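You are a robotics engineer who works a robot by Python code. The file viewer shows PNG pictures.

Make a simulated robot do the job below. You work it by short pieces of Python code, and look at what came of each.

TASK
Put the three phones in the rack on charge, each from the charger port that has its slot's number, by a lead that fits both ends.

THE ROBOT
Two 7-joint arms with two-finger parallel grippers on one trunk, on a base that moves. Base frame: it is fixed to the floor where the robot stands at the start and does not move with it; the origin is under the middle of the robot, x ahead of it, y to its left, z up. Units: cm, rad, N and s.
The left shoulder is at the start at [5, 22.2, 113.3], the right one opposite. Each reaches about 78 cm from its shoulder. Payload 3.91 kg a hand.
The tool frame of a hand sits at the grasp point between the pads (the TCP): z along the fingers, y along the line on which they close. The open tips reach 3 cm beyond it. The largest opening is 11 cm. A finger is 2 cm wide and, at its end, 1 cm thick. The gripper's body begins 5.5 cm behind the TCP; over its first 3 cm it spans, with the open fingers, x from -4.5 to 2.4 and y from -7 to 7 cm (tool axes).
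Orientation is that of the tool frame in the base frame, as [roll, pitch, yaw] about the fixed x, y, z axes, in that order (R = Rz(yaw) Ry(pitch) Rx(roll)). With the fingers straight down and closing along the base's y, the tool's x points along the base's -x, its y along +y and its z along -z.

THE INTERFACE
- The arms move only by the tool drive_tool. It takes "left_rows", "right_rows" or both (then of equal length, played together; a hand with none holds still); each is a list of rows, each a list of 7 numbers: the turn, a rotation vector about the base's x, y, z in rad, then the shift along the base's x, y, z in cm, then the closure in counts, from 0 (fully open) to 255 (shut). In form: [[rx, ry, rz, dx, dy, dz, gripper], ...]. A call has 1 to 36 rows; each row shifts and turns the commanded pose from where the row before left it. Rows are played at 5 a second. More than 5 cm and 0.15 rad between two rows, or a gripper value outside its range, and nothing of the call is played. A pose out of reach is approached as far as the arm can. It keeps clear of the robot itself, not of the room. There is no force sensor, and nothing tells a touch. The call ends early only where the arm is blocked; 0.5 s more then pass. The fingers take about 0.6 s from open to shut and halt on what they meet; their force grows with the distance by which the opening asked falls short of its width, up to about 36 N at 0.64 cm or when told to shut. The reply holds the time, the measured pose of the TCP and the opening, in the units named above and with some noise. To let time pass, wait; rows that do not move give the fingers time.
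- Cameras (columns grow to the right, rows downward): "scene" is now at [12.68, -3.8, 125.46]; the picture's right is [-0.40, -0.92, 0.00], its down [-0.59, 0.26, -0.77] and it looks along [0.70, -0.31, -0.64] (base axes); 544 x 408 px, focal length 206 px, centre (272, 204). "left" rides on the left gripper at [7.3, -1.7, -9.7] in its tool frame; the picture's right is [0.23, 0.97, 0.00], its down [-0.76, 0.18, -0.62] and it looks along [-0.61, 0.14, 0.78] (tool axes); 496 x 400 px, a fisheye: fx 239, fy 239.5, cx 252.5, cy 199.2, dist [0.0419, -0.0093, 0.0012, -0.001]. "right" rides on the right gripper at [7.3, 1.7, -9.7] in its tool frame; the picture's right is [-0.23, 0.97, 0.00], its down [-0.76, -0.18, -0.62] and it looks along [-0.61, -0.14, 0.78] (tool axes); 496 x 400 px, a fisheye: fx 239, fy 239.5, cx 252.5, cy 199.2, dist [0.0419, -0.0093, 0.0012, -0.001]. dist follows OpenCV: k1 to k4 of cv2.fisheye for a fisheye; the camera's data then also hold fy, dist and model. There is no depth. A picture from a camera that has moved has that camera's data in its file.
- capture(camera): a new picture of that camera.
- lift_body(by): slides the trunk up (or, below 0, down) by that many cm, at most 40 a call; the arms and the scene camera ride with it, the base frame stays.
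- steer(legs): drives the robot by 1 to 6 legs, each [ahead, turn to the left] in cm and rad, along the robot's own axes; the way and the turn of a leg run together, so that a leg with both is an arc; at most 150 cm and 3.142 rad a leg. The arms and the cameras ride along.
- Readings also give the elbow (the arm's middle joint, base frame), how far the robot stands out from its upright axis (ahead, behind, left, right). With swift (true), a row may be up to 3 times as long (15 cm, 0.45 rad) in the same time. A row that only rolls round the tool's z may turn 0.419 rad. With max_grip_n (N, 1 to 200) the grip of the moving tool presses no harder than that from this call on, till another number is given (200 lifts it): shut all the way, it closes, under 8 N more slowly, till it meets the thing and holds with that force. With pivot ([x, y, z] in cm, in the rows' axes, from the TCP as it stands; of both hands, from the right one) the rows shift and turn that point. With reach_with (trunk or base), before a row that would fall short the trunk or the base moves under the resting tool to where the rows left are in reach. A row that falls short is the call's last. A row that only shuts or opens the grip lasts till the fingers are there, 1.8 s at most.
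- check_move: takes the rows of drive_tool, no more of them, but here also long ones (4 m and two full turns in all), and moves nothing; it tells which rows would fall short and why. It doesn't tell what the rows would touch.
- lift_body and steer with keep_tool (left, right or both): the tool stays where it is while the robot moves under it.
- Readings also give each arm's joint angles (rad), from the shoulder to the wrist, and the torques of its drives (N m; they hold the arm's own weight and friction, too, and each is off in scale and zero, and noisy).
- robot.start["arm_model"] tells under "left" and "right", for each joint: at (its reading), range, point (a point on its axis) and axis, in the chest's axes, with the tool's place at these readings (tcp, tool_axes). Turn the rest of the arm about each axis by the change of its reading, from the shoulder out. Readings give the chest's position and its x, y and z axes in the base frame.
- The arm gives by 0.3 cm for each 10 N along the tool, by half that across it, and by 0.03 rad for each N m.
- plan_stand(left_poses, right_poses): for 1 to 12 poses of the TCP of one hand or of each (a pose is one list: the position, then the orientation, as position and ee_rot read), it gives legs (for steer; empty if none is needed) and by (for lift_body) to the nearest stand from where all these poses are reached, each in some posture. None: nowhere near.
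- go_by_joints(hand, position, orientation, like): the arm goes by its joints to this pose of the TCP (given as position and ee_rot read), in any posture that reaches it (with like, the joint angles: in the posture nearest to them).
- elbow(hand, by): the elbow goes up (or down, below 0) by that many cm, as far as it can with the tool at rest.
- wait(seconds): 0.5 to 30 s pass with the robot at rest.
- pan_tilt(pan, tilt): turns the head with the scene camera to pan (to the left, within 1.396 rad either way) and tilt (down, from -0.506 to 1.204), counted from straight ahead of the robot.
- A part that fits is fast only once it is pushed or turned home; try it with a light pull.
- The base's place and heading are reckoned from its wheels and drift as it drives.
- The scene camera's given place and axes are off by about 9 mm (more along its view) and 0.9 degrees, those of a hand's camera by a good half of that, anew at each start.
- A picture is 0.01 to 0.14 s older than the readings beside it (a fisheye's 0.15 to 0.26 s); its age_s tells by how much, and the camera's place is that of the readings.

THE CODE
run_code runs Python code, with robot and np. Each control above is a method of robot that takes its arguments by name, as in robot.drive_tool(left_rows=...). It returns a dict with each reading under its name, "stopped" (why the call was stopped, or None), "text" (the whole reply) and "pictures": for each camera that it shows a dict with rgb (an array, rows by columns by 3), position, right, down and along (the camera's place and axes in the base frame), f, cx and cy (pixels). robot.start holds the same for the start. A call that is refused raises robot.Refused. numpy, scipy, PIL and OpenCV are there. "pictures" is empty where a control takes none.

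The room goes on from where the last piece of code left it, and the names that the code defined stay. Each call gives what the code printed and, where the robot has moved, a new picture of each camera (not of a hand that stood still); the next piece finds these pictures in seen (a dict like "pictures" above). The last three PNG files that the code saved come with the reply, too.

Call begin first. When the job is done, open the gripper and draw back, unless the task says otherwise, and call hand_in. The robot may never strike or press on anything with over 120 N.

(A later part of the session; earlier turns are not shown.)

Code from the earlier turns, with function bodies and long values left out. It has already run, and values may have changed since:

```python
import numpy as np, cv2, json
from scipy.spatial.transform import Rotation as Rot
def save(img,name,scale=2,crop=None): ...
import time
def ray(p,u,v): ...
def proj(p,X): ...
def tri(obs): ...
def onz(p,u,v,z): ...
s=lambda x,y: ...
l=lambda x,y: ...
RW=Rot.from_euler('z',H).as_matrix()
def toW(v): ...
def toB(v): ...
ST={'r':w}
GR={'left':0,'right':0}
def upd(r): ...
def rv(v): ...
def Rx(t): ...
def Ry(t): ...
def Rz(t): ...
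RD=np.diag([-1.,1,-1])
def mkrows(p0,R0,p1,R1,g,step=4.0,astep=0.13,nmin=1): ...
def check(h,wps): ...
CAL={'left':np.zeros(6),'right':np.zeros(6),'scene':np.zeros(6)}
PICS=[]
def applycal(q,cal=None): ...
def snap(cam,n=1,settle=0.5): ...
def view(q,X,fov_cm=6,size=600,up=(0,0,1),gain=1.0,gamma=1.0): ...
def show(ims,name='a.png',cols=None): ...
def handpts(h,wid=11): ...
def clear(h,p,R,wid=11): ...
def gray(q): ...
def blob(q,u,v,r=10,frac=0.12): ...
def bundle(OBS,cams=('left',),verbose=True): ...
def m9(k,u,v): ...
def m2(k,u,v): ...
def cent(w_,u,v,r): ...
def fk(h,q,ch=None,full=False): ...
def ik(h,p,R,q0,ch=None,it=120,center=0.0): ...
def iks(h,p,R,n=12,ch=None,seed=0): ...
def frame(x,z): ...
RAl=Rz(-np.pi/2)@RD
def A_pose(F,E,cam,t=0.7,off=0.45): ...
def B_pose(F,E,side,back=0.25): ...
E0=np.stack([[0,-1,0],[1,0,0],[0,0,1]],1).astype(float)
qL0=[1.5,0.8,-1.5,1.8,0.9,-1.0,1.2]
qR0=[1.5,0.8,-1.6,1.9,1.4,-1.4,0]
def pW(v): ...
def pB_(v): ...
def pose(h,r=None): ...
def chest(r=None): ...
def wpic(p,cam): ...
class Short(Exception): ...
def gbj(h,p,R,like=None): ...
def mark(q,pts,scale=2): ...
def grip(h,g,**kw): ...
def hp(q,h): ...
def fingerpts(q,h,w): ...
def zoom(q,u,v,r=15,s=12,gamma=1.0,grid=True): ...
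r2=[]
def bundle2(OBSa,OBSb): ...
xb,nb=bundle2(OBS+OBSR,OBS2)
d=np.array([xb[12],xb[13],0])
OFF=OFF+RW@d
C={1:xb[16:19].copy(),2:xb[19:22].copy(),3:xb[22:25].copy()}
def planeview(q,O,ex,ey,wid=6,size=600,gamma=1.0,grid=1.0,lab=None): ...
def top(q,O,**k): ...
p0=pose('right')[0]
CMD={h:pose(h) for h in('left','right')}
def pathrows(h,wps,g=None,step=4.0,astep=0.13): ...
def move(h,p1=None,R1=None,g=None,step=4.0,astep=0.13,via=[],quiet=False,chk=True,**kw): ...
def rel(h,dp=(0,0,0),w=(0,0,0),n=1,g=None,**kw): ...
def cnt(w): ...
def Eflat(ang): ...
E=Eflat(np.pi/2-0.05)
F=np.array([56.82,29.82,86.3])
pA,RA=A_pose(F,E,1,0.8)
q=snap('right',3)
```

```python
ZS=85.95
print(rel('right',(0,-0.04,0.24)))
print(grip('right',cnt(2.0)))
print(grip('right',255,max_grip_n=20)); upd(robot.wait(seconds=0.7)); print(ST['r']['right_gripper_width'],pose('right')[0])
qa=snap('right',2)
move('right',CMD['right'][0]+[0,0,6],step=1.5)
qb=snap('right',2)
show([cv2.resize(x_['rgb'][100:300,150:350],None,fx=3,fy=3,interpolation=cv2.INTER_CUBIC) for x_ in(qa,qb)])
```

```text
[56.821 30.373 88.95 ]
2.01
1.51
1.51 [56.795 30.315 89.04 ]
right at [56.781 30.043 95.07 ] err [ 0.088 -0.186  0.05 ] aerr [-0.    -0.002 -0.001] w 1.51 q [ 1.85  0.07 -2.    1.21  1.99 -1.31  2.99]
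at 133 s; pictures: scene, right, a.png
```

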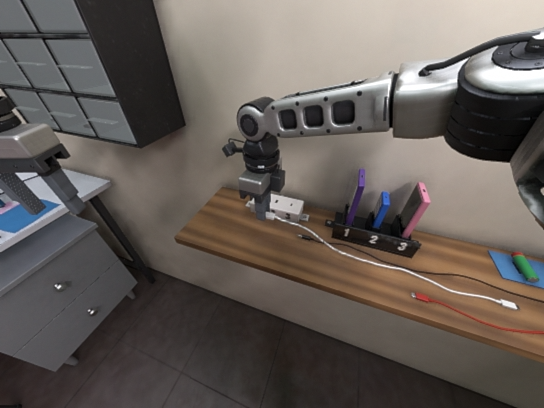

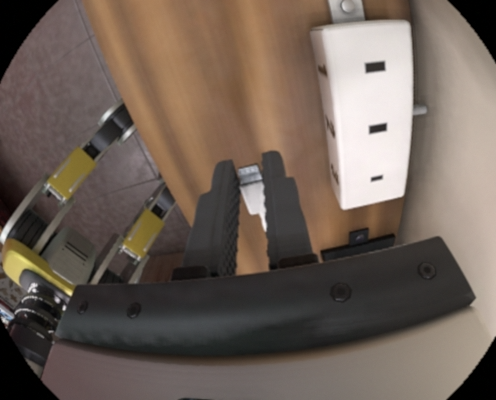

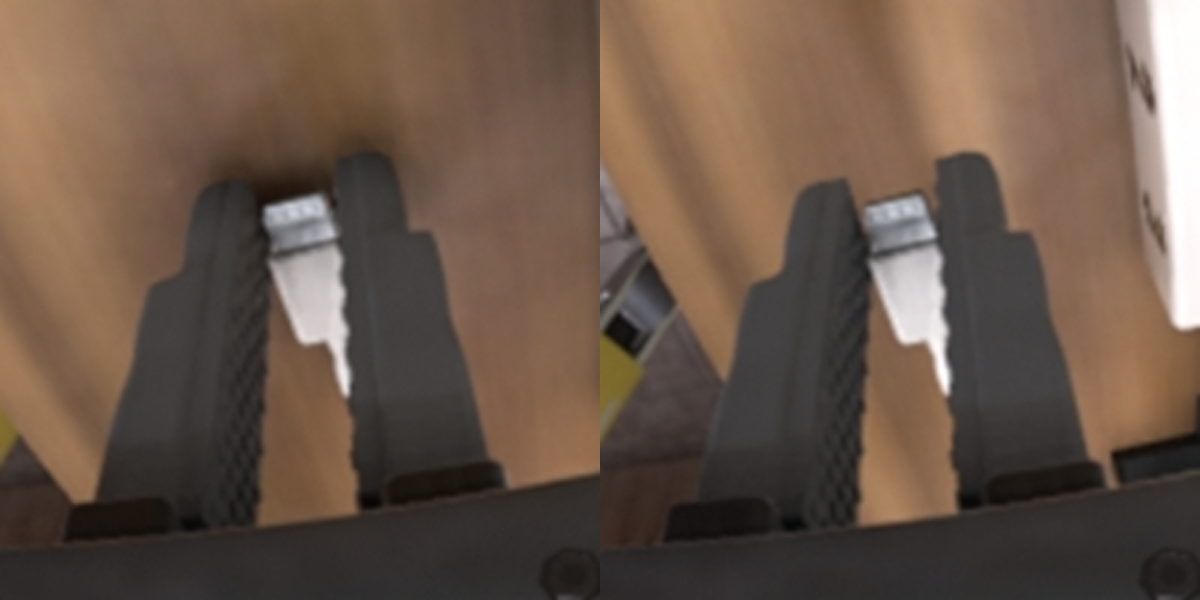

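```python
Fh=np.array([50,27,103.]); Eh=Rz(-0.25)@Rx(0.7)@E0
pA,RA=A_pose(Fh,Eh,1,0.8); pB,RB=B_pose(Fh,Eh,1)
print(ik('right',pA,RA,qR0,center=0.5),ik('left',pB,RB,qL0,center=0.5))
move('right',[53,27,102],RAl,step=2)
move('right',[50,25,105],Rz(0.0)@RD,step=2)
s1=snap('scene',1,0)
move('right',pA,RA,step=2)
robot.pan_tilt(pan=0,tilt=0.6)
s2_=snap('scene',1)
show([cv2.resize(x_['rgb'],None,fx=1.6,fy=1.6,interpolation=cv2.INTER_CUBIC) for x_ in(s1,s2_)])
```

```text
(array([ 1.545,  0.688, -1.327,  2.134,  1.343, -1.154,  0.521]), np.float64(4.835420256899714e-07), np.float64(0.3795295894799464)) (array([ 1.132,  0.838, -1.045,  2.098,  1.529, -0.782,  0.904]), np.float64(2.7135218884919426e-07), np.float64(0.41489507975152096))
right at [ 53.163  26.965 102.01 ] err [ 0.163 -0.035  0.01 ] aerr [ 0.004 -0.007 -0.005] w 1.51 q [ 2.12  0.16 -2.06  1.47  2.16 -1.29  3.01]
right at [ 50.058  24.965 105.33 ] err [ 0.058 -0.035  0.33 ] aerr [ 0.004 -0.003 -0.004] w 1.51 q [ 2.05  0.29 -1.81  1.61  2.02 -1.46  1.6 ]
right at [ 49.614  25.008 104.95 ] err [0.127 0.014 0.19 ] aerr [0.008 0.004 0.001] w 1.51 q [ 1.92  0.71 -1.73  2.13  1.48 -0.86  0.57]
at 143 s; pictures: scene, right, a.png
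```

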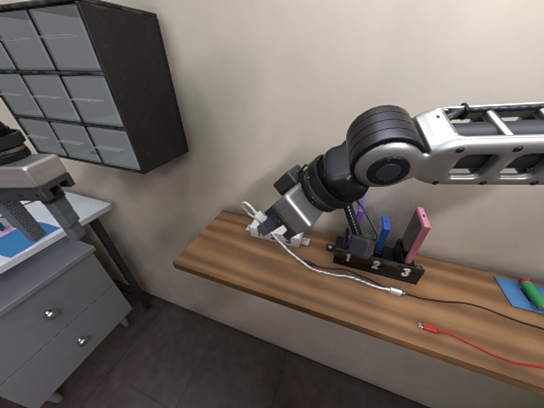

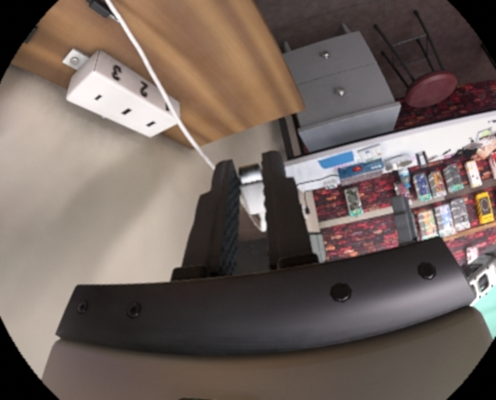

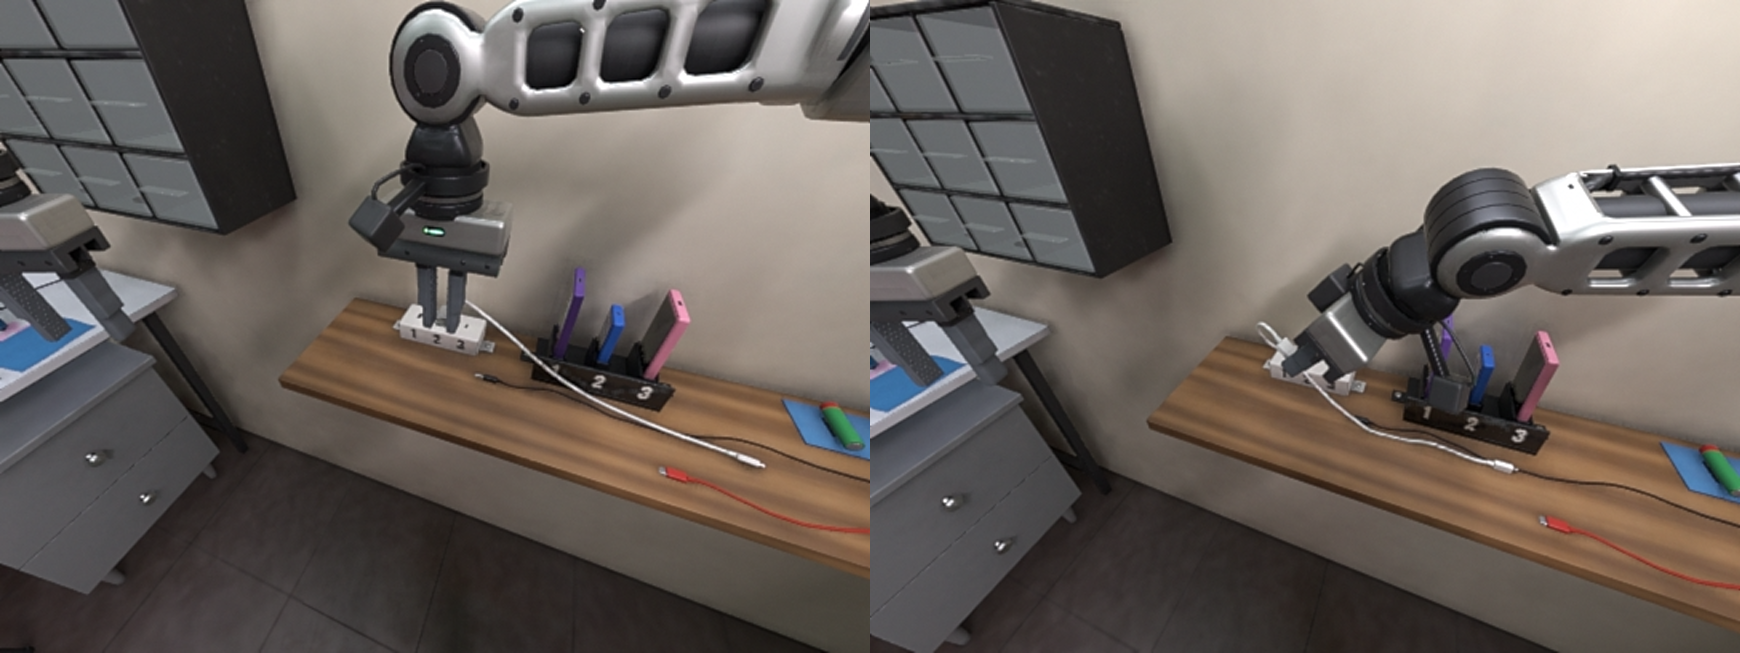

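```python
PL={'A':dict(L=2.3,w=1.55,t=0.8,tl=1.0,tw=1.2,tt=0.45),'C':dict(L=2.15,w=1.2,t=0.65,tl=0.7,tw=0.83,tt=0.25),'B':dict(L=1.8,w=0.7,t=0.7,tl=1.0,tw=0.25,tt=0.25)}
def boxedges(x0,x1,w,t):
    c=[np.array([x,y*w/2,z*t/2]) for x in(x0,x1) for y in(-1,1) for z in(-1,1)]
    return [(c[i],c[j]) for i in range(8) for j in range(i) if (np.abs(c[i]-c[j])>1e-9).sum()==1]
def drawplug(v,F,E,k,col=(0,255,0)):
    im=v['rgb'].copy(); d=PL[k]
    for ed,c in((boxedges(-d['L'],0,d['w'],d['t']),col),(boxedges(0,d['tl'],d['tw'],d['tt']),(255,0,0))):
        for a,b in ed:
            u=proj(v,[F+E@a,F+E@b])*16
            cv2.line(im,tuple(int(t) for t in u[0]),tuple(int(t) for t in u[1]),c,1,cv2.LINE_AA,4)
    return im
def inhand(h,G,q=None):
    p,R=pose(h) if q is None else hp(q,h)
    return p+R@G[0],R@G[1]
GA=(np.array([-0.45,0,2.69]),np.stack([[1,0,0],[0,-1,0],[0,0,-1]],1).astype(float))
F,E=inhand('right',GA); print(F,E-Eh)
pB,RB=B_pose(F,E,1); zB=RB[:,2]
move('left',pB-5*zB,RB,g=cnt(3.0),via=[(pB-14*zB+[0,0,3],RB)])
ql=snap('left',3); qr=snap('right',3,0)
F,E=inhand('right',GA)
vl=view(ql,F,8,600,up=E[:,2]); vr=view(qr,F,8,600,up=-E[:,0])
show([vl,drawplug(vl,F,E,'A'),vr,drawplug(vr,F,E,'A')],cols=2)
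```

```text
[ 50.114  27.073 103.187] [[-0.006 -0.001  0.002]
 [ 0.003 -0.003 -0.002]
 [-0.002 -0.006 -0.001]]
left at [ 46.825  33.411 107.29 ] err [ 0.214  0.215 -0.196] aerr [-0.003 -0.001  0.004] w 3.0 q [ 1.7   1.07 -1.61  2.14  1.99 -0.54  0.67]
at 146 s; pictures: scene, left, a.png
```

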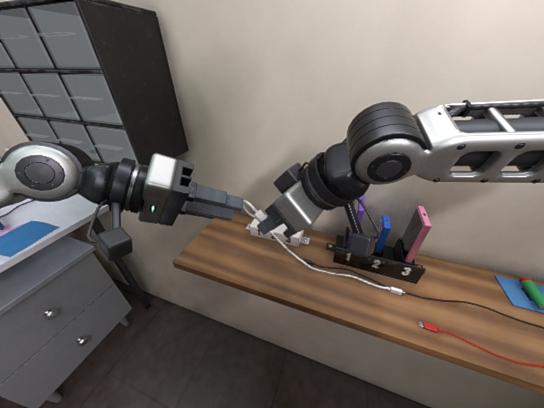

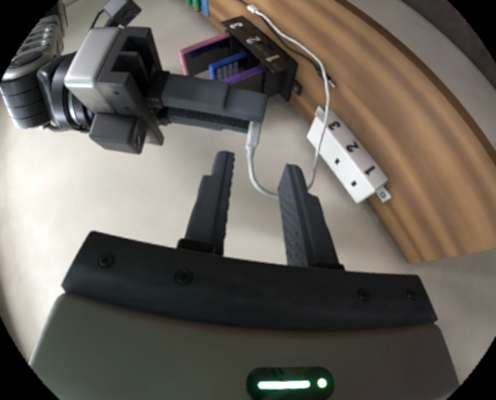

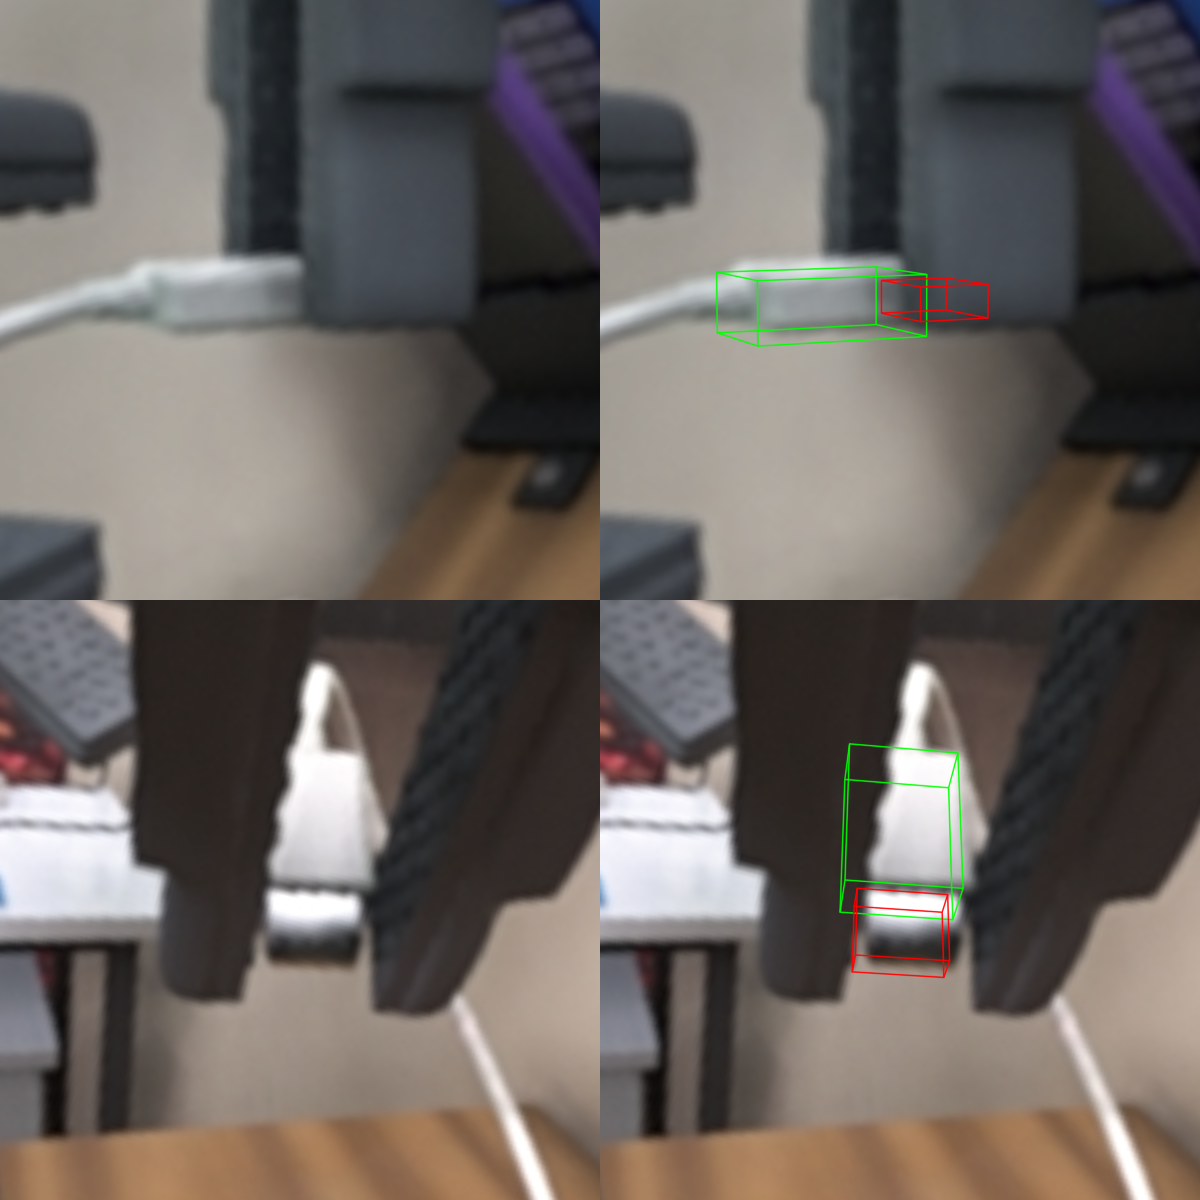

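```python
def drawfing(im,v,q,h,w,col=(0,200,255)):
    p,R=hp(q,h)
    for s_ in(-1,1):
        y=s_*(w/2+0.08)
        pts=[[1,y,0],[1,y,3],[-1,y,3],[-1,y,0]]
        u=proj(v,[p+R@np.array(t) for t in pts])*16
        for i in range(3): cv2.line(im,tuple(int(t) for t in u[i]),tuple(int(t) for t in u[i+1]),col,1,cv2.LINE_AA,4)
    return im
def look2(G,h,k,fov=7,n=3,name='a.png'):
    ql=snap('left',n); qr=snap('right',n,0)
    F,E=inhand(h,G); out=[]
    for q,up in((ql,E[:,2]),(qr,-E[:,0])):
        v=view(q,F,fov,600,up=up,gamma=0.8); im=drawplug(v,F,E,k)
        for hh in('left','right'): drawfing(im,v,q,hh,ST['r'][hh+'_gripper_width'])
        out+=[v,im]
    show(out,name,cols=2); return ql,qr
F,E=inhand('right',GA); Fc=F+0.2*E[:,2]
pB,RB=B_pose(Fc,E,1); zB=RB[:,2]
eL=pose('left')[0]-CMD['left'][0]
move('left',pB-1.0*zB-eL*0.7,RB,step=1.0,g=cnt(2.4))
ql,qr=look2(GA,'right','A')
```

```text
left at [ 48.723  30.301 106.02 ] err [0.04  0.166 0.056] aerr [-0.002 -0.     0.001] w 2.4 q [ 1.7   0.94 -1.66  2.1   1.84 -0.46  0.82]
at 148 s; pictures: scene, left, a.png
```

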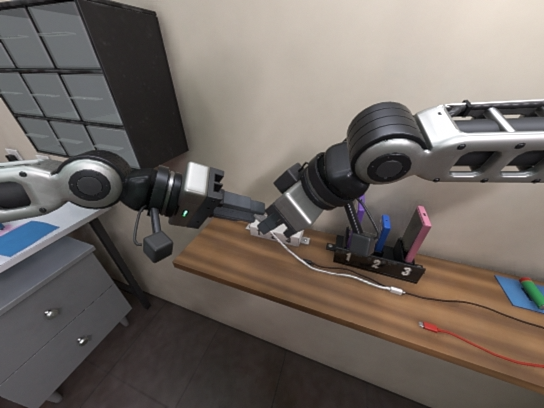

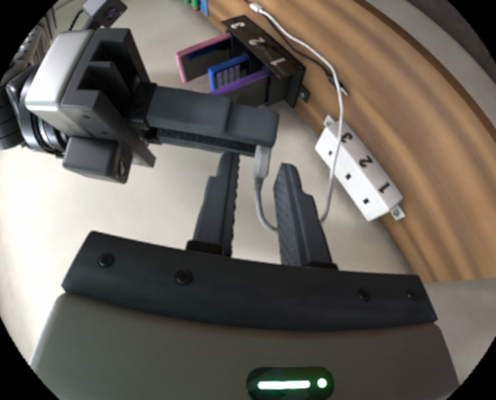

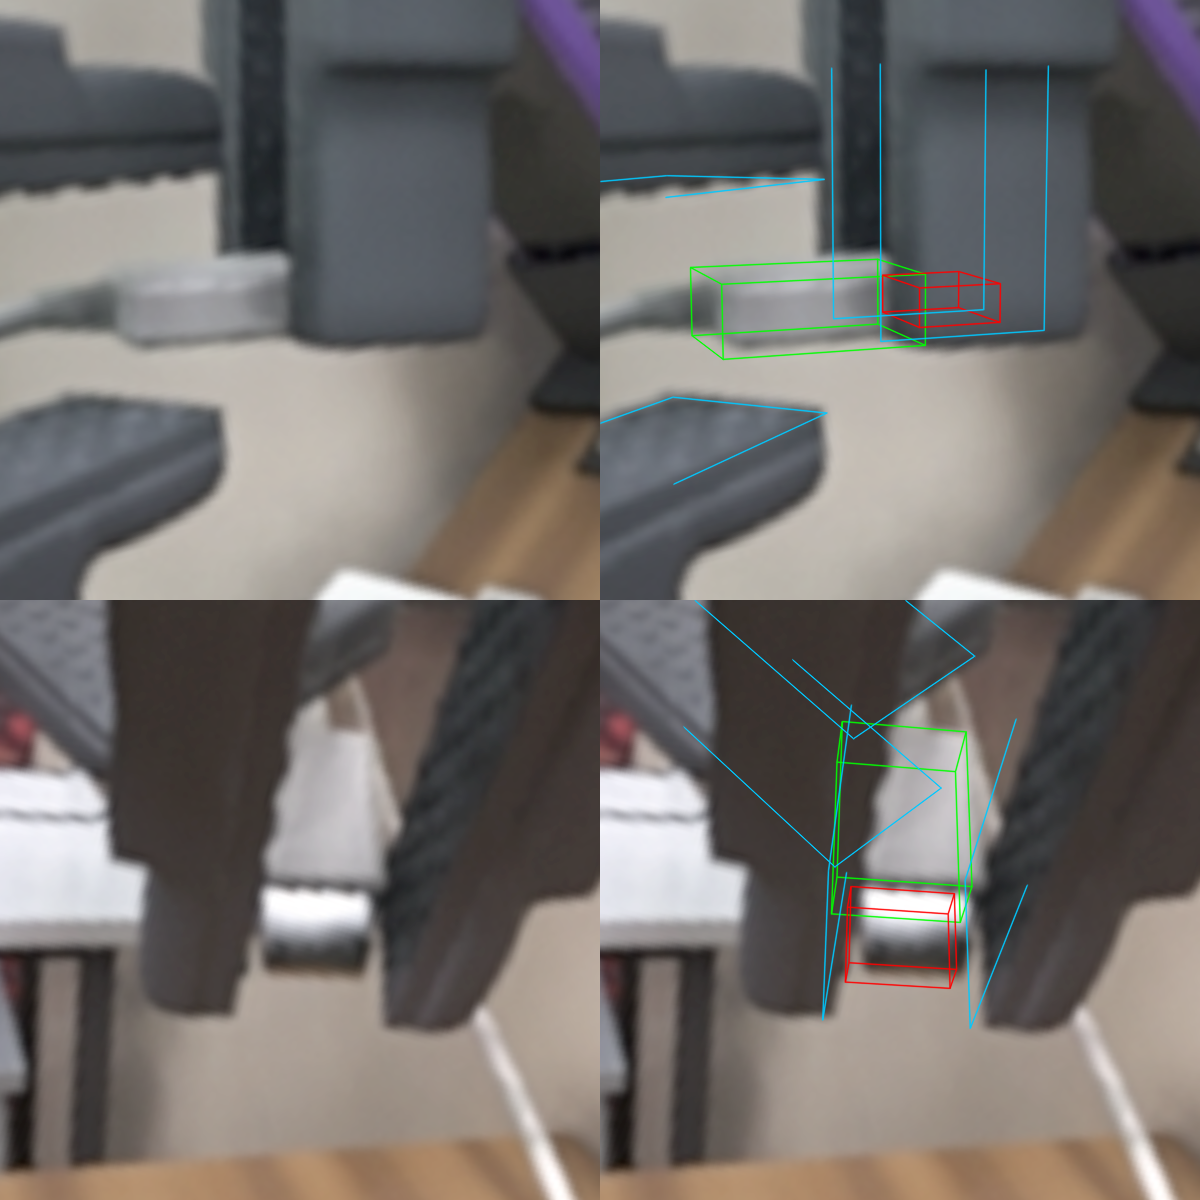

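```python
move('left',CMD['left'][0]+1.0*zB,step=0.5)
p,R=pose('left'); F,E=inhand('right',GA)
print('corner in plug frame',E.T@(p+R@[1,0,3]-F))
grip('left',cnt(1.3)); print(grip('left',255,max_grip_n=200)); upd(robot.wait(seconds=0.6)); print(ST['r']['left_gripper_width'],ST['r']['right_gripper_width'])
p,R=pose('left'); F,E=inhand('right',GA)
GB=(R.T@(F-p),R.T@E); print(GB)
look2(GA,'right','A',name='a.png')
```

```text
left at [ 49.275  29.625 105.48 ] err [ 0.045  0.19  -0.023] aerr [-0.003  0.001  0.001] w 2.4 q [ 1.68  0.9  -1.68  2.09  1.78 -0.42  0.85]
corner in plug frame [-0.375 -0.107  0.291]
0.71
0.71 1.51
(array([1.523, 0.132, 3.099]), array([[ 0.71 , -0.704,  0.004],
       [-0.001, -0.006, -1.   ],
       [ 0.704,  0.71 , -0.005]]))
at 151 s; pictures: scene, left, a.png
```

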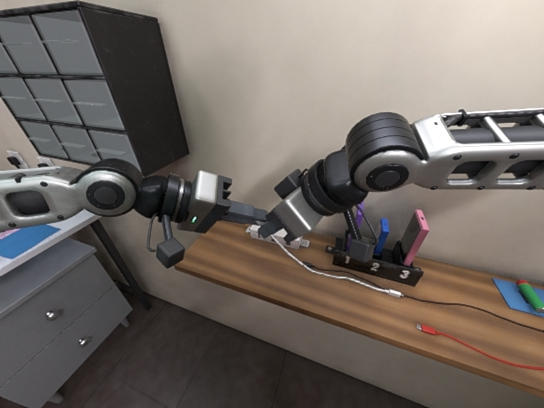

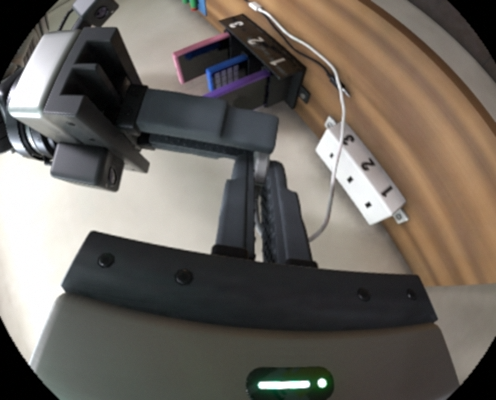

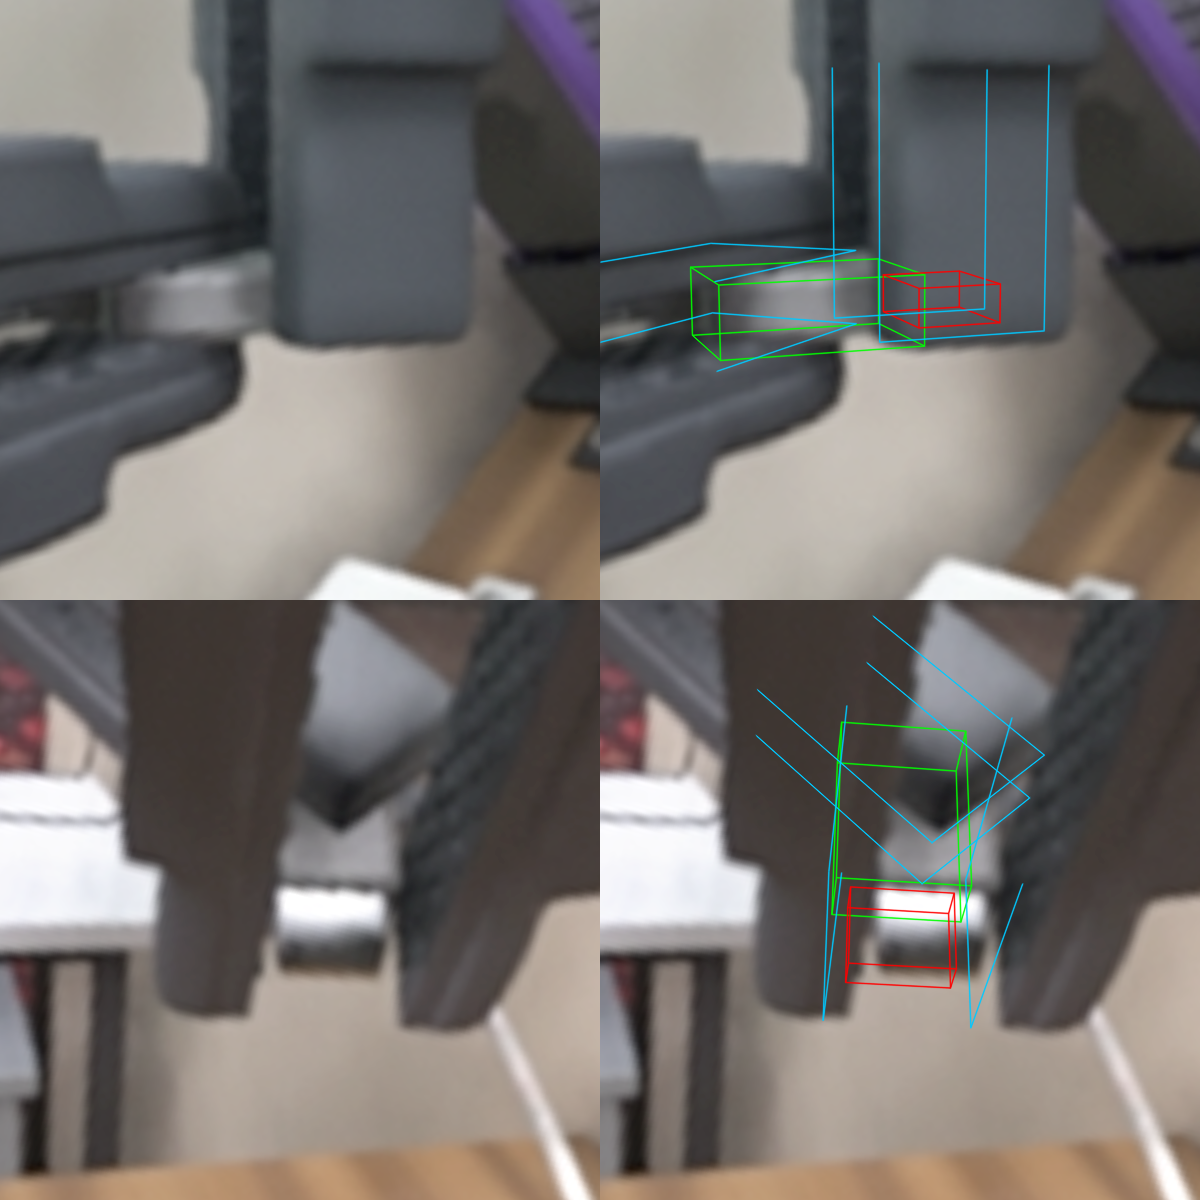

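```python
grip('right',cnt(3.5),max_grip_n=200)
pA,RA=CMD['right']
move('right',pA-2.5*RA[:,2]+2.5*RA[:,0],step=1.0)
grip('right',cnt(8))
GB=(np.array([1.4,0,3.3]),frame([1,0,1],[0,-1,0]))
ql,qr=look2(GB,'left','A')
print(ST['r']['left_gripper_width'])
```

```text
right at [ 48.641  21.586 105.31 ] err [0.025 0.006 0.249] aerr [ 0.005  0.002 -0.002] w 3.53 q [ 1.94  0.83 -1.71  2.23  1.51 -0.89  0.54]
0.71
at 154 s; pictures: scene, right, a.png
```

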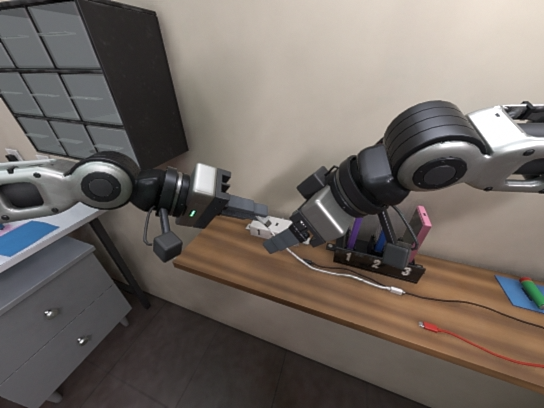

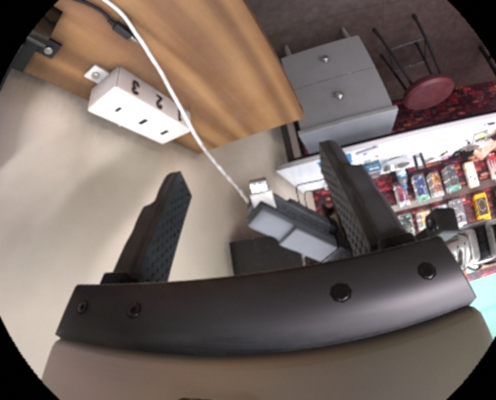

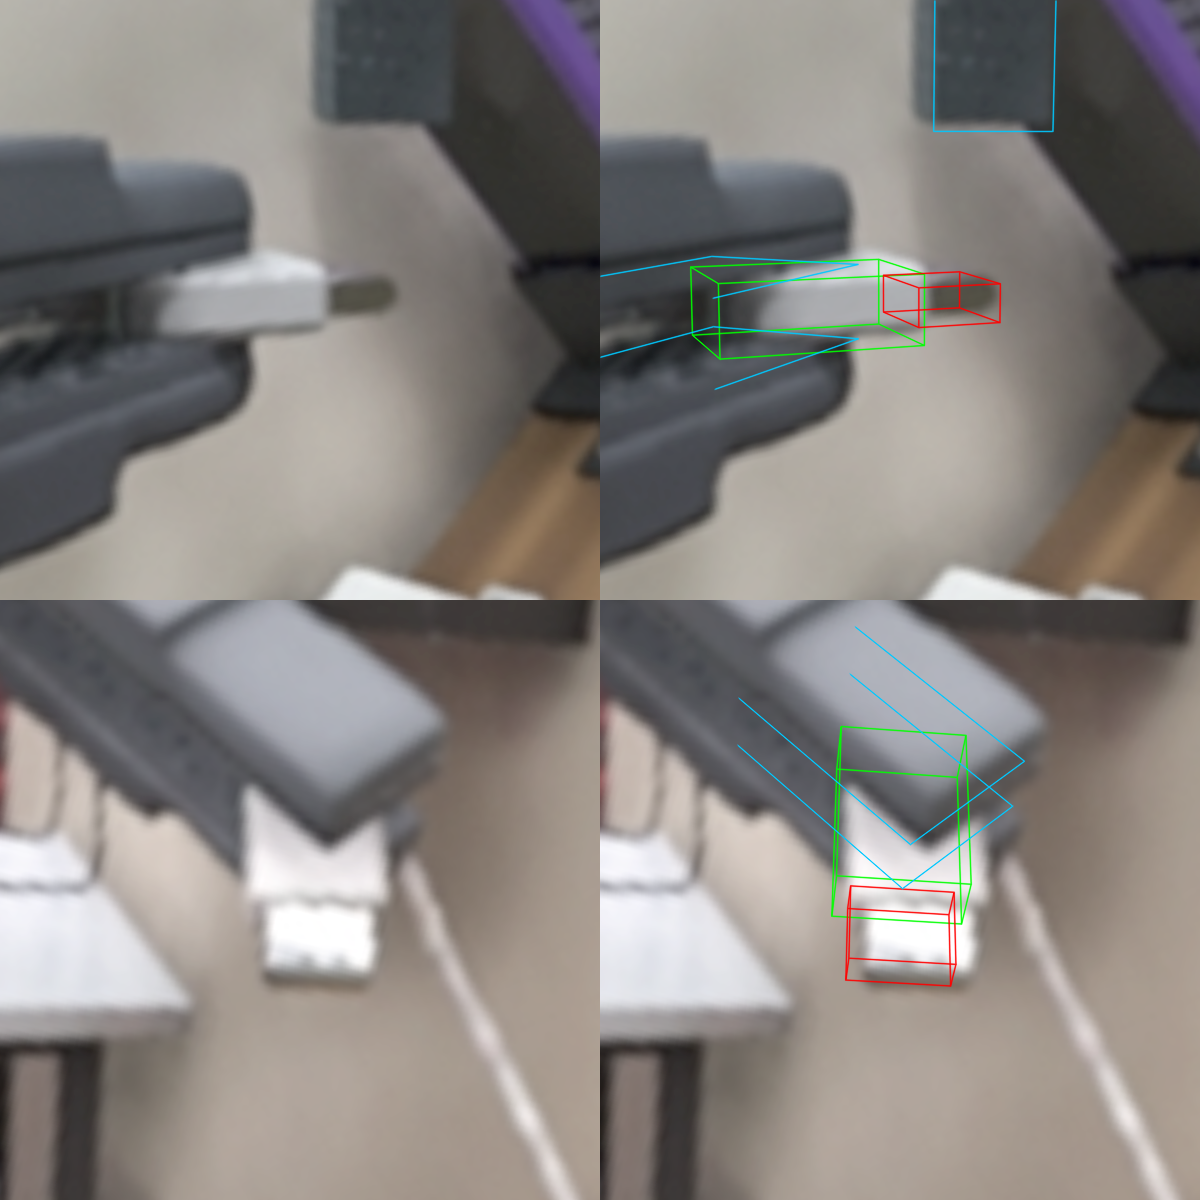

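```python
def hboxes(h,wid):
    sy=-1 if h=='left' else 1
    B=[([0,s_*(wid/2+0.75),-1.25],[1.05,0.75,4.25]) for s_ in(-1,1)]
    B+=[([-1.05,0,-7],[3.45,7,1.5]),([-0.75,0,-10.75],[3.75,6.3,2.25]),([0,0,-18],[4.6,4.6,5]),([8.3,1.9*sy,-11.0],[2.8,2.6,2.8]),([5,1.2*sy,-14],[2.5,1.2,2.5])]
    return [(np.array(c,float),np.array(s,float)) for c,s in B]
def boxpts(B,d=1.8):
    o=[]
    for c,s in B:
        ax=[np.linspace(-s[i],s[i],max(2,int(np.ceil(2*s[i]/d))+1)) for i in range(3)]
        g=np.stack(np.meshgrid(*ax),-1).reshape(-1,3); g=g[(np.abs(g)>=s-1e-6).any(1)]; o.append(g+c)
    return np.vstack(o)
def sdbox(X,B):
    d=np.full(len(X),1e9)
    for c,s in B:
        q=np.abs(X-c)-s; d=np.minimum(d,np.linalg.norm(np.maximum(q,0),axis=1)+np.minimum(q.max(1),0))
    return d
def bx(a0,a1,b0,b1,z0,z1): return (np.array([a0+a1,b0+b1,z0+z1])/2,np.array([a1-a0,b1-b0,z1-z0])/2)
ENV=[bx(71.0,90,-100,150,0,200),bx(46,71,-64,51,83,ZS),bx(62.5,68.8,22.7,36.8,86,89.6),bx(58.5,70,-4.8,14.2,86,92),bx(61.7,68.8,10.2,11.4,86,101.7),bx(62.8,67.7,4,5.5,86,97.6),bx(61.6,68.6,-1.9,-0.8,86,101.2),bx(49.5,57.5,-46,-32,86,89),bx(60,69,-53,-19,86,88)]
def seg(X,a,b):
    t=np.clip((X-a)@(b-a)/((b-a)@(b-a)),0,1); return np.linalg.norm(X-a-t[:,None]*(b-a),axis=1)
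HP={}
def hpts(h,wid):
    k=(h,round(wid,1))
    if k not in HP: HP[k]=boxpts(hboxes(h,wid))
    return HP[k]
def envclear(h,p,R,wid,env=None): return sdbox(hpts(h,wid)@R.T+p,env or ENV).min()
def handclear(pL,RL,wL,pR,RR,wR):
    X=hpts('right',wR)@RR.T+pR; return sdbox((X-pL)@RL,hboxes('left',wL)).min()
CAMT={}
for h,q in(('left',ql),('right',qr)):
    p,R=hp(q,h); CAMT[h]=(R.T@(q['position']-p),R.T@np.stack([q['right'],q['down'],q['along']],1)); print(h,CAMT[h][0])
def fakecam(h,p,R):
    q={k:PICS[0][k] for k in('f','fy','cx','cy','dist','model')}; Rc=R@CAMT[h][1]
    q.update(position=p+R@CAMT[h][0],right=Rc[:,0],down=Rc[:,1],along=Rc[:,2]); return q
def Eins(yaw=-0.024): return Rz(yaw)@np.stack([[0,0,-1],[1,0,0],[0,-1,0]],1).astype(float)
def toolfor(F,E,G):
    R=E@G[1].T; return np.array(F)-R@G[0],R
def findview(T,pL,RL,n=20000,wR=0.,seed=0,extra=[],qs=None,nbest=4):
    rng=np.random.default_rng(seed); out=[]; env=ENV+extra
    q0=np.array(ST['r']['right_joint angles']) if qs is None else qs
    BL=hboxes('left',0.8); BR=hboxes('right',wR); ch=chest()
    qL=ik('left',pL,RL,ST['r']['left_joint angles'],ch)[0]; ptsL=fk('left',qL,ch,True)[2]
    cand=[]
    for k in range(n):
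        az=rng.uniform(0.6,1.65); el=rng.uniform(0.2,0.6); D=rng.uniform(9,22)
        cp=T+D*np.array([-np.cos(az)*np.cos(el),-np.sin(az)*np.cos(el),np.sin(el)])
        R=Rz(rng.uniform(-0.8,1.7))@Ry(-rng.uniform(0,2.0))@Rz(rng.uniform(-1.5,1.5))@RD
        p=cp-R@CAMT['right'][0]; u,v=proj(fakecam('right',p,R),T)
        if not(50<u<450 and 40<v<230 and np.hypot(u-252,v-199)<200): continue
        cand.append((D/np.sin(az)*(1+0.3*abs(el-0.4)),p,R,cp,az,el,D,u,v))
    cand.sort(key=lambda c:c[0])
    for sc,p,R,cp,az,el,D,u,v in cand:
        if envclear('right',p,R,wR,env)<1.8: continue
        if min(handclear(pL+[0,0,dz],RL,0.8,p,R,wR) for dz in(-1,1.5))<2.0: continue
        ln=T+[0,0,0.2]+np.linspace(0.04,0.8,30)[:,None]*(cp-T)
        if sdbox((ln-p)@R,BR[:4]).min()<1.0 or sdbox(ln[4:],env).min()<0.4 or sdbox((ln[4:]-pL)@RL,BL).min()<0.3: continue
        q,e,m=ik('right',p,R,q0,ch,it=60,center=0.5)
        if e>5e-3 or m<0.15: continue
        pts=fk('right',q,ch,True)[2]; fa=pts[3]+np.linspace(0,1,8)[:,None]*(pts[5]-pts[3])
        if sdbox(fa,env).min()<8 or seg(fa,ptsL[3],ptsL[5]).min()<14 or sdbox((fa-pL)@RL,BL).min()<8: continue
        out.append((p,R,q)); print('score %.1f az %.2f el %.2f D %.1f uv %d %d'%(sc,az,el,D,u,v),p,'z',R[:,2],'x',R[:,0],np.round(q,2))
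        if len(out)>=nbest: break
    return out
GB=(np.array([1.3,-0.1,3.55]),frame([1,0,1],[0,-1,0]))
pL,RL=toolfor(C[1]+[0,0,1.3],Eins(),GB); print(pL,envclear('left',pL,RL,0.8))
t0=time.time(); vs=findview(C[1],pL,RL); print(time.time()-t0)
```

```text
left [ 7.407 -2.089 -9.626]
right [ 7.056  1.414 -9.02 ]
[64.157 34.001 94.297] 1.83356737027583
score 23.4 az 1.19 el 0.47 D 21.3 uv 246 229 [ 62.704   7.287 105.323] z [ 0.854 -0.457  0.249] x [ 0.489  0.54  -0.686] [ 0.3   0.08 -0.51  1.99 -1.46 -1.35  1.75]
score 24.4 az 1.12 el 0.41 D 21.9 uv 249 218 [ 60.306   5.543 102.425] z [ 0.792 -0.609  0.04 ] x [ 0.469  0.565 -0.679] [ 0.26 -0.06 -0.47  2.01 -1.49 -1.52  1.7 ]
score 26.5 az 1.04 el 0.54 D 21.9 uv 251 213 [ 59.001   9.002 107.861] z [ 0.796 -0.471  0.38 ] x [ 0.593  0.481 -0.646] [ 0.31  0.07 -0.62  2.   -1.64 -1.4   1.75]
6.5879456996917725
at 154 s; pictures: none, as the robot has not moved
```

```python
def faceview(q,G,k,wid=6,size=720,e3off=None,gamma=0.8):
    F,E=inhand('left',G,q); t=PL[k]['t']/2 if e3off is None else e3off
    sg=np.sign((q['position']-F)@E[:,2]); O=F+sg*t*E[:,2]
    ex=E[:,1]; ey=-E[:,0]
    im=planeview(q,O,ex,ey,wid,size,gamma,1.0); s=size/wid
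    p,R=hp(q,'left')
    def px(X): return (int(16*(size/2+(X-O)@ex*s)),int(16*(size/2-(X-O)@ey*s)))
    pts=[p+R@np.array(t_) for t_ in[[1,0,0],[1,0,3],[-1,0,3],[-1,0,0]]]
    for i in range(3): cv2.line(im,px(pts[i]),px(pts[i+1]),(0,200,255),1,cv2.LINE_AA,4)
    return im
pA,RA=CMD['right']; F,E=inhand('left',GB)
qs=[snap('right',3)]
move('right',pA+2*RA[:,2]-0*RA[:,0],step=1.0,quiet=True)
# swing the camera towards the plug's face normal
Rn=rv(E[:,1]*0.45); 
p1=F+Rn@(CMD['right'][0]-F); R1=Rn@RA
fc=fakecam('right',p1,R1); print(E.T@(fc['position']-F),handclear(*pose('left'),0.8,p1,R1,8))
Rn=rv(-E[:,1]*0.45); p2=F+Rn@(CMD['right'][0]-F); R2=Rn@RA
fc=fakecam('right',p2,R2); print(E.T@(fc['position']-F),handclear(*pose('left'),0.8,p2,R2,8))
qs.append(snap('right',3))
show([faceview(q,GB,'A') for q in qs])
```

```text
[14.203 -1.693  6.053] 4.338305239302965
[ 4.087 -1.693 14.888] 0.8503990562296537
at 156 s; pictures: scene, right, a.png
```

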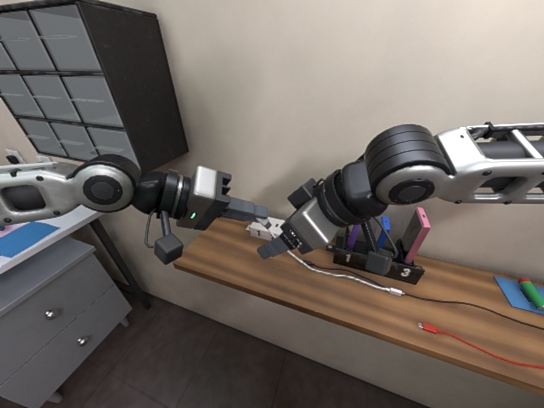

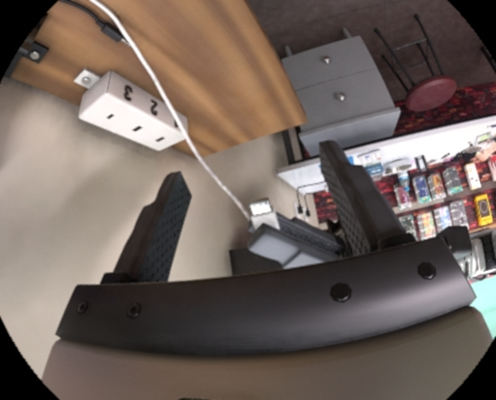

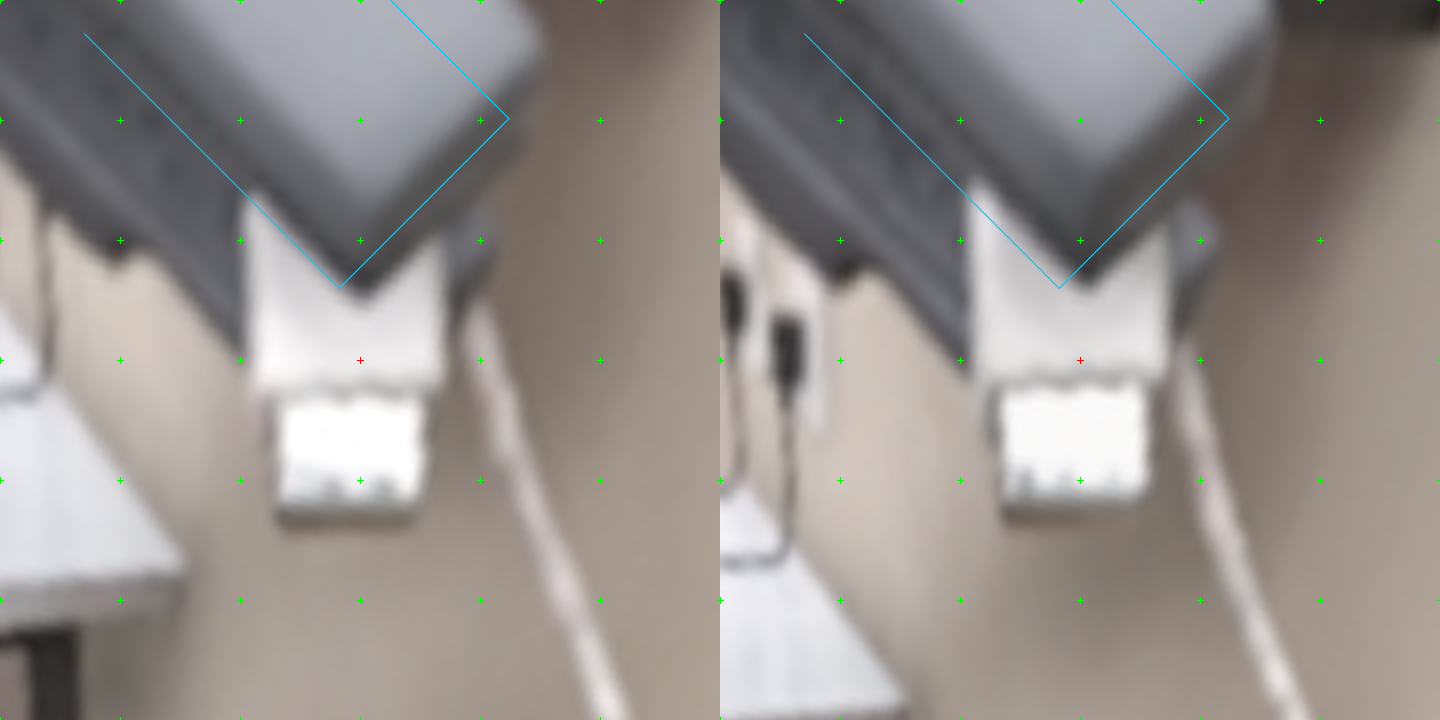

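```python
GB=(np.array([1.485,-0.1,3.295]),frame([1,0,1],[0,-1,0]))
pA,RA=CMD['right']
move('right',pA-5*RA[:,2]+5*RA[:,0],step=2.0,quiet=True)
move('right',[44,2,110],Rz(0.35)@Ry(-0.5)@RD)
pL,RL=toolfor([54,36,103],Eins(),GB)
move('left',pL,RL,step=2)
s1=snap('scene',1)
pL,RL=toolfor(C[1]+[0,0,5],Eins(),GB)
move('left',pL,RL,step=2)
ql=snap('left',3)
show([cv2.resize(s1['rgb'],None,fx=1.5,fy=1.5,interpolation=cv2.INTER_CUBIC),mark(ql,list(C.values()),2)[:612]])
```

```text
Traceback (most recent call last):
  File "code34", line 5, in <module>
    move('right',[44,2,110],Rz(0.35)@Ry(-0.5)@RD)
    ~~~~^^^^^^^^^^^^^^^^^^^^^^^^^^^^^^^^^^^^^^^^^
  File "code24", line 14, in move
    if 'every row is in reach' not in t: raise Short(t)
                                         ^^^^^^^^^^^^^^
Short: right hand would fall short: row 2, 3, 4 (row 2: joint 4 at its end (1 is at the shoulder); short by 2.8 cm and 0.175 rad; the last pose is in reach with the trunk moved by -5.0 cm; with reach_with the robot looks for a place from which the rows are in reach)
at 157 s; pictures: scene, right
```

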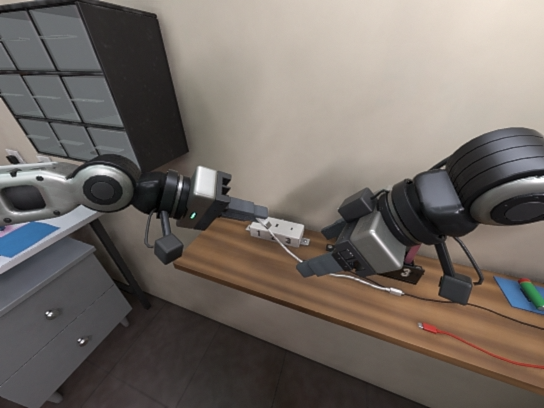

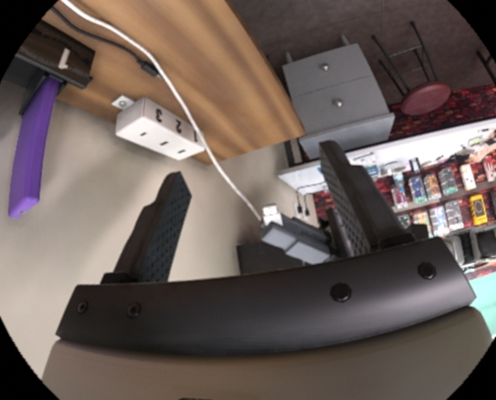

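```python
Rp=Rz(0.8)@Ry(-0.45)@RD
print(envclear('right',np.array([54,12,106]),Rp,8))
move('right',[54,12,106],Rp)
pL,RL=toolfor([54,36,103],Eins(),GB)
move('left',pL,RL,step=2)
s1=snap('scene',1)
pL,RL=toolfor(C[1]+[0,0,5],Eins(),GB)
move('left',pL,RL,step=2)
ql=snap('left',3)
show([cv2.resize(s1['rgb'],None,fx=1.5,fy=1.5,interpolation=cv2.INTER_CUBIC),mark(ql,list(C.values()),2)[:612]])
```

```text
3.0299446247326496
right at [ 54.106  12.022 106.12 ] err [0.106 0.022 0.12 ] aerr [ 0.007  0.007 -0.004] w 7.94 q [ 2.07  0.96 -1.77  2.18  1.62 -1.26  0.8 ]
left at [ 52.706  36.265 106.44 ] err [-0.017  0.135  0.06 ] aerr [-0.003 -0.005  0.002] w 0.71 q [ 2.04  0.69 -1.87  2.09  1.15 -1.02  1.22]
left at [64.648 34.182 97.97 ] err [0.179 0.188 0.022] aerr [ 0.002 -0.003  0.002] w 0.71 q [ 1.79  0.36 -1.93  1.57  1.04 -0.82  1.16]
at 164 s; pictures: scene, right, left, a.png
```

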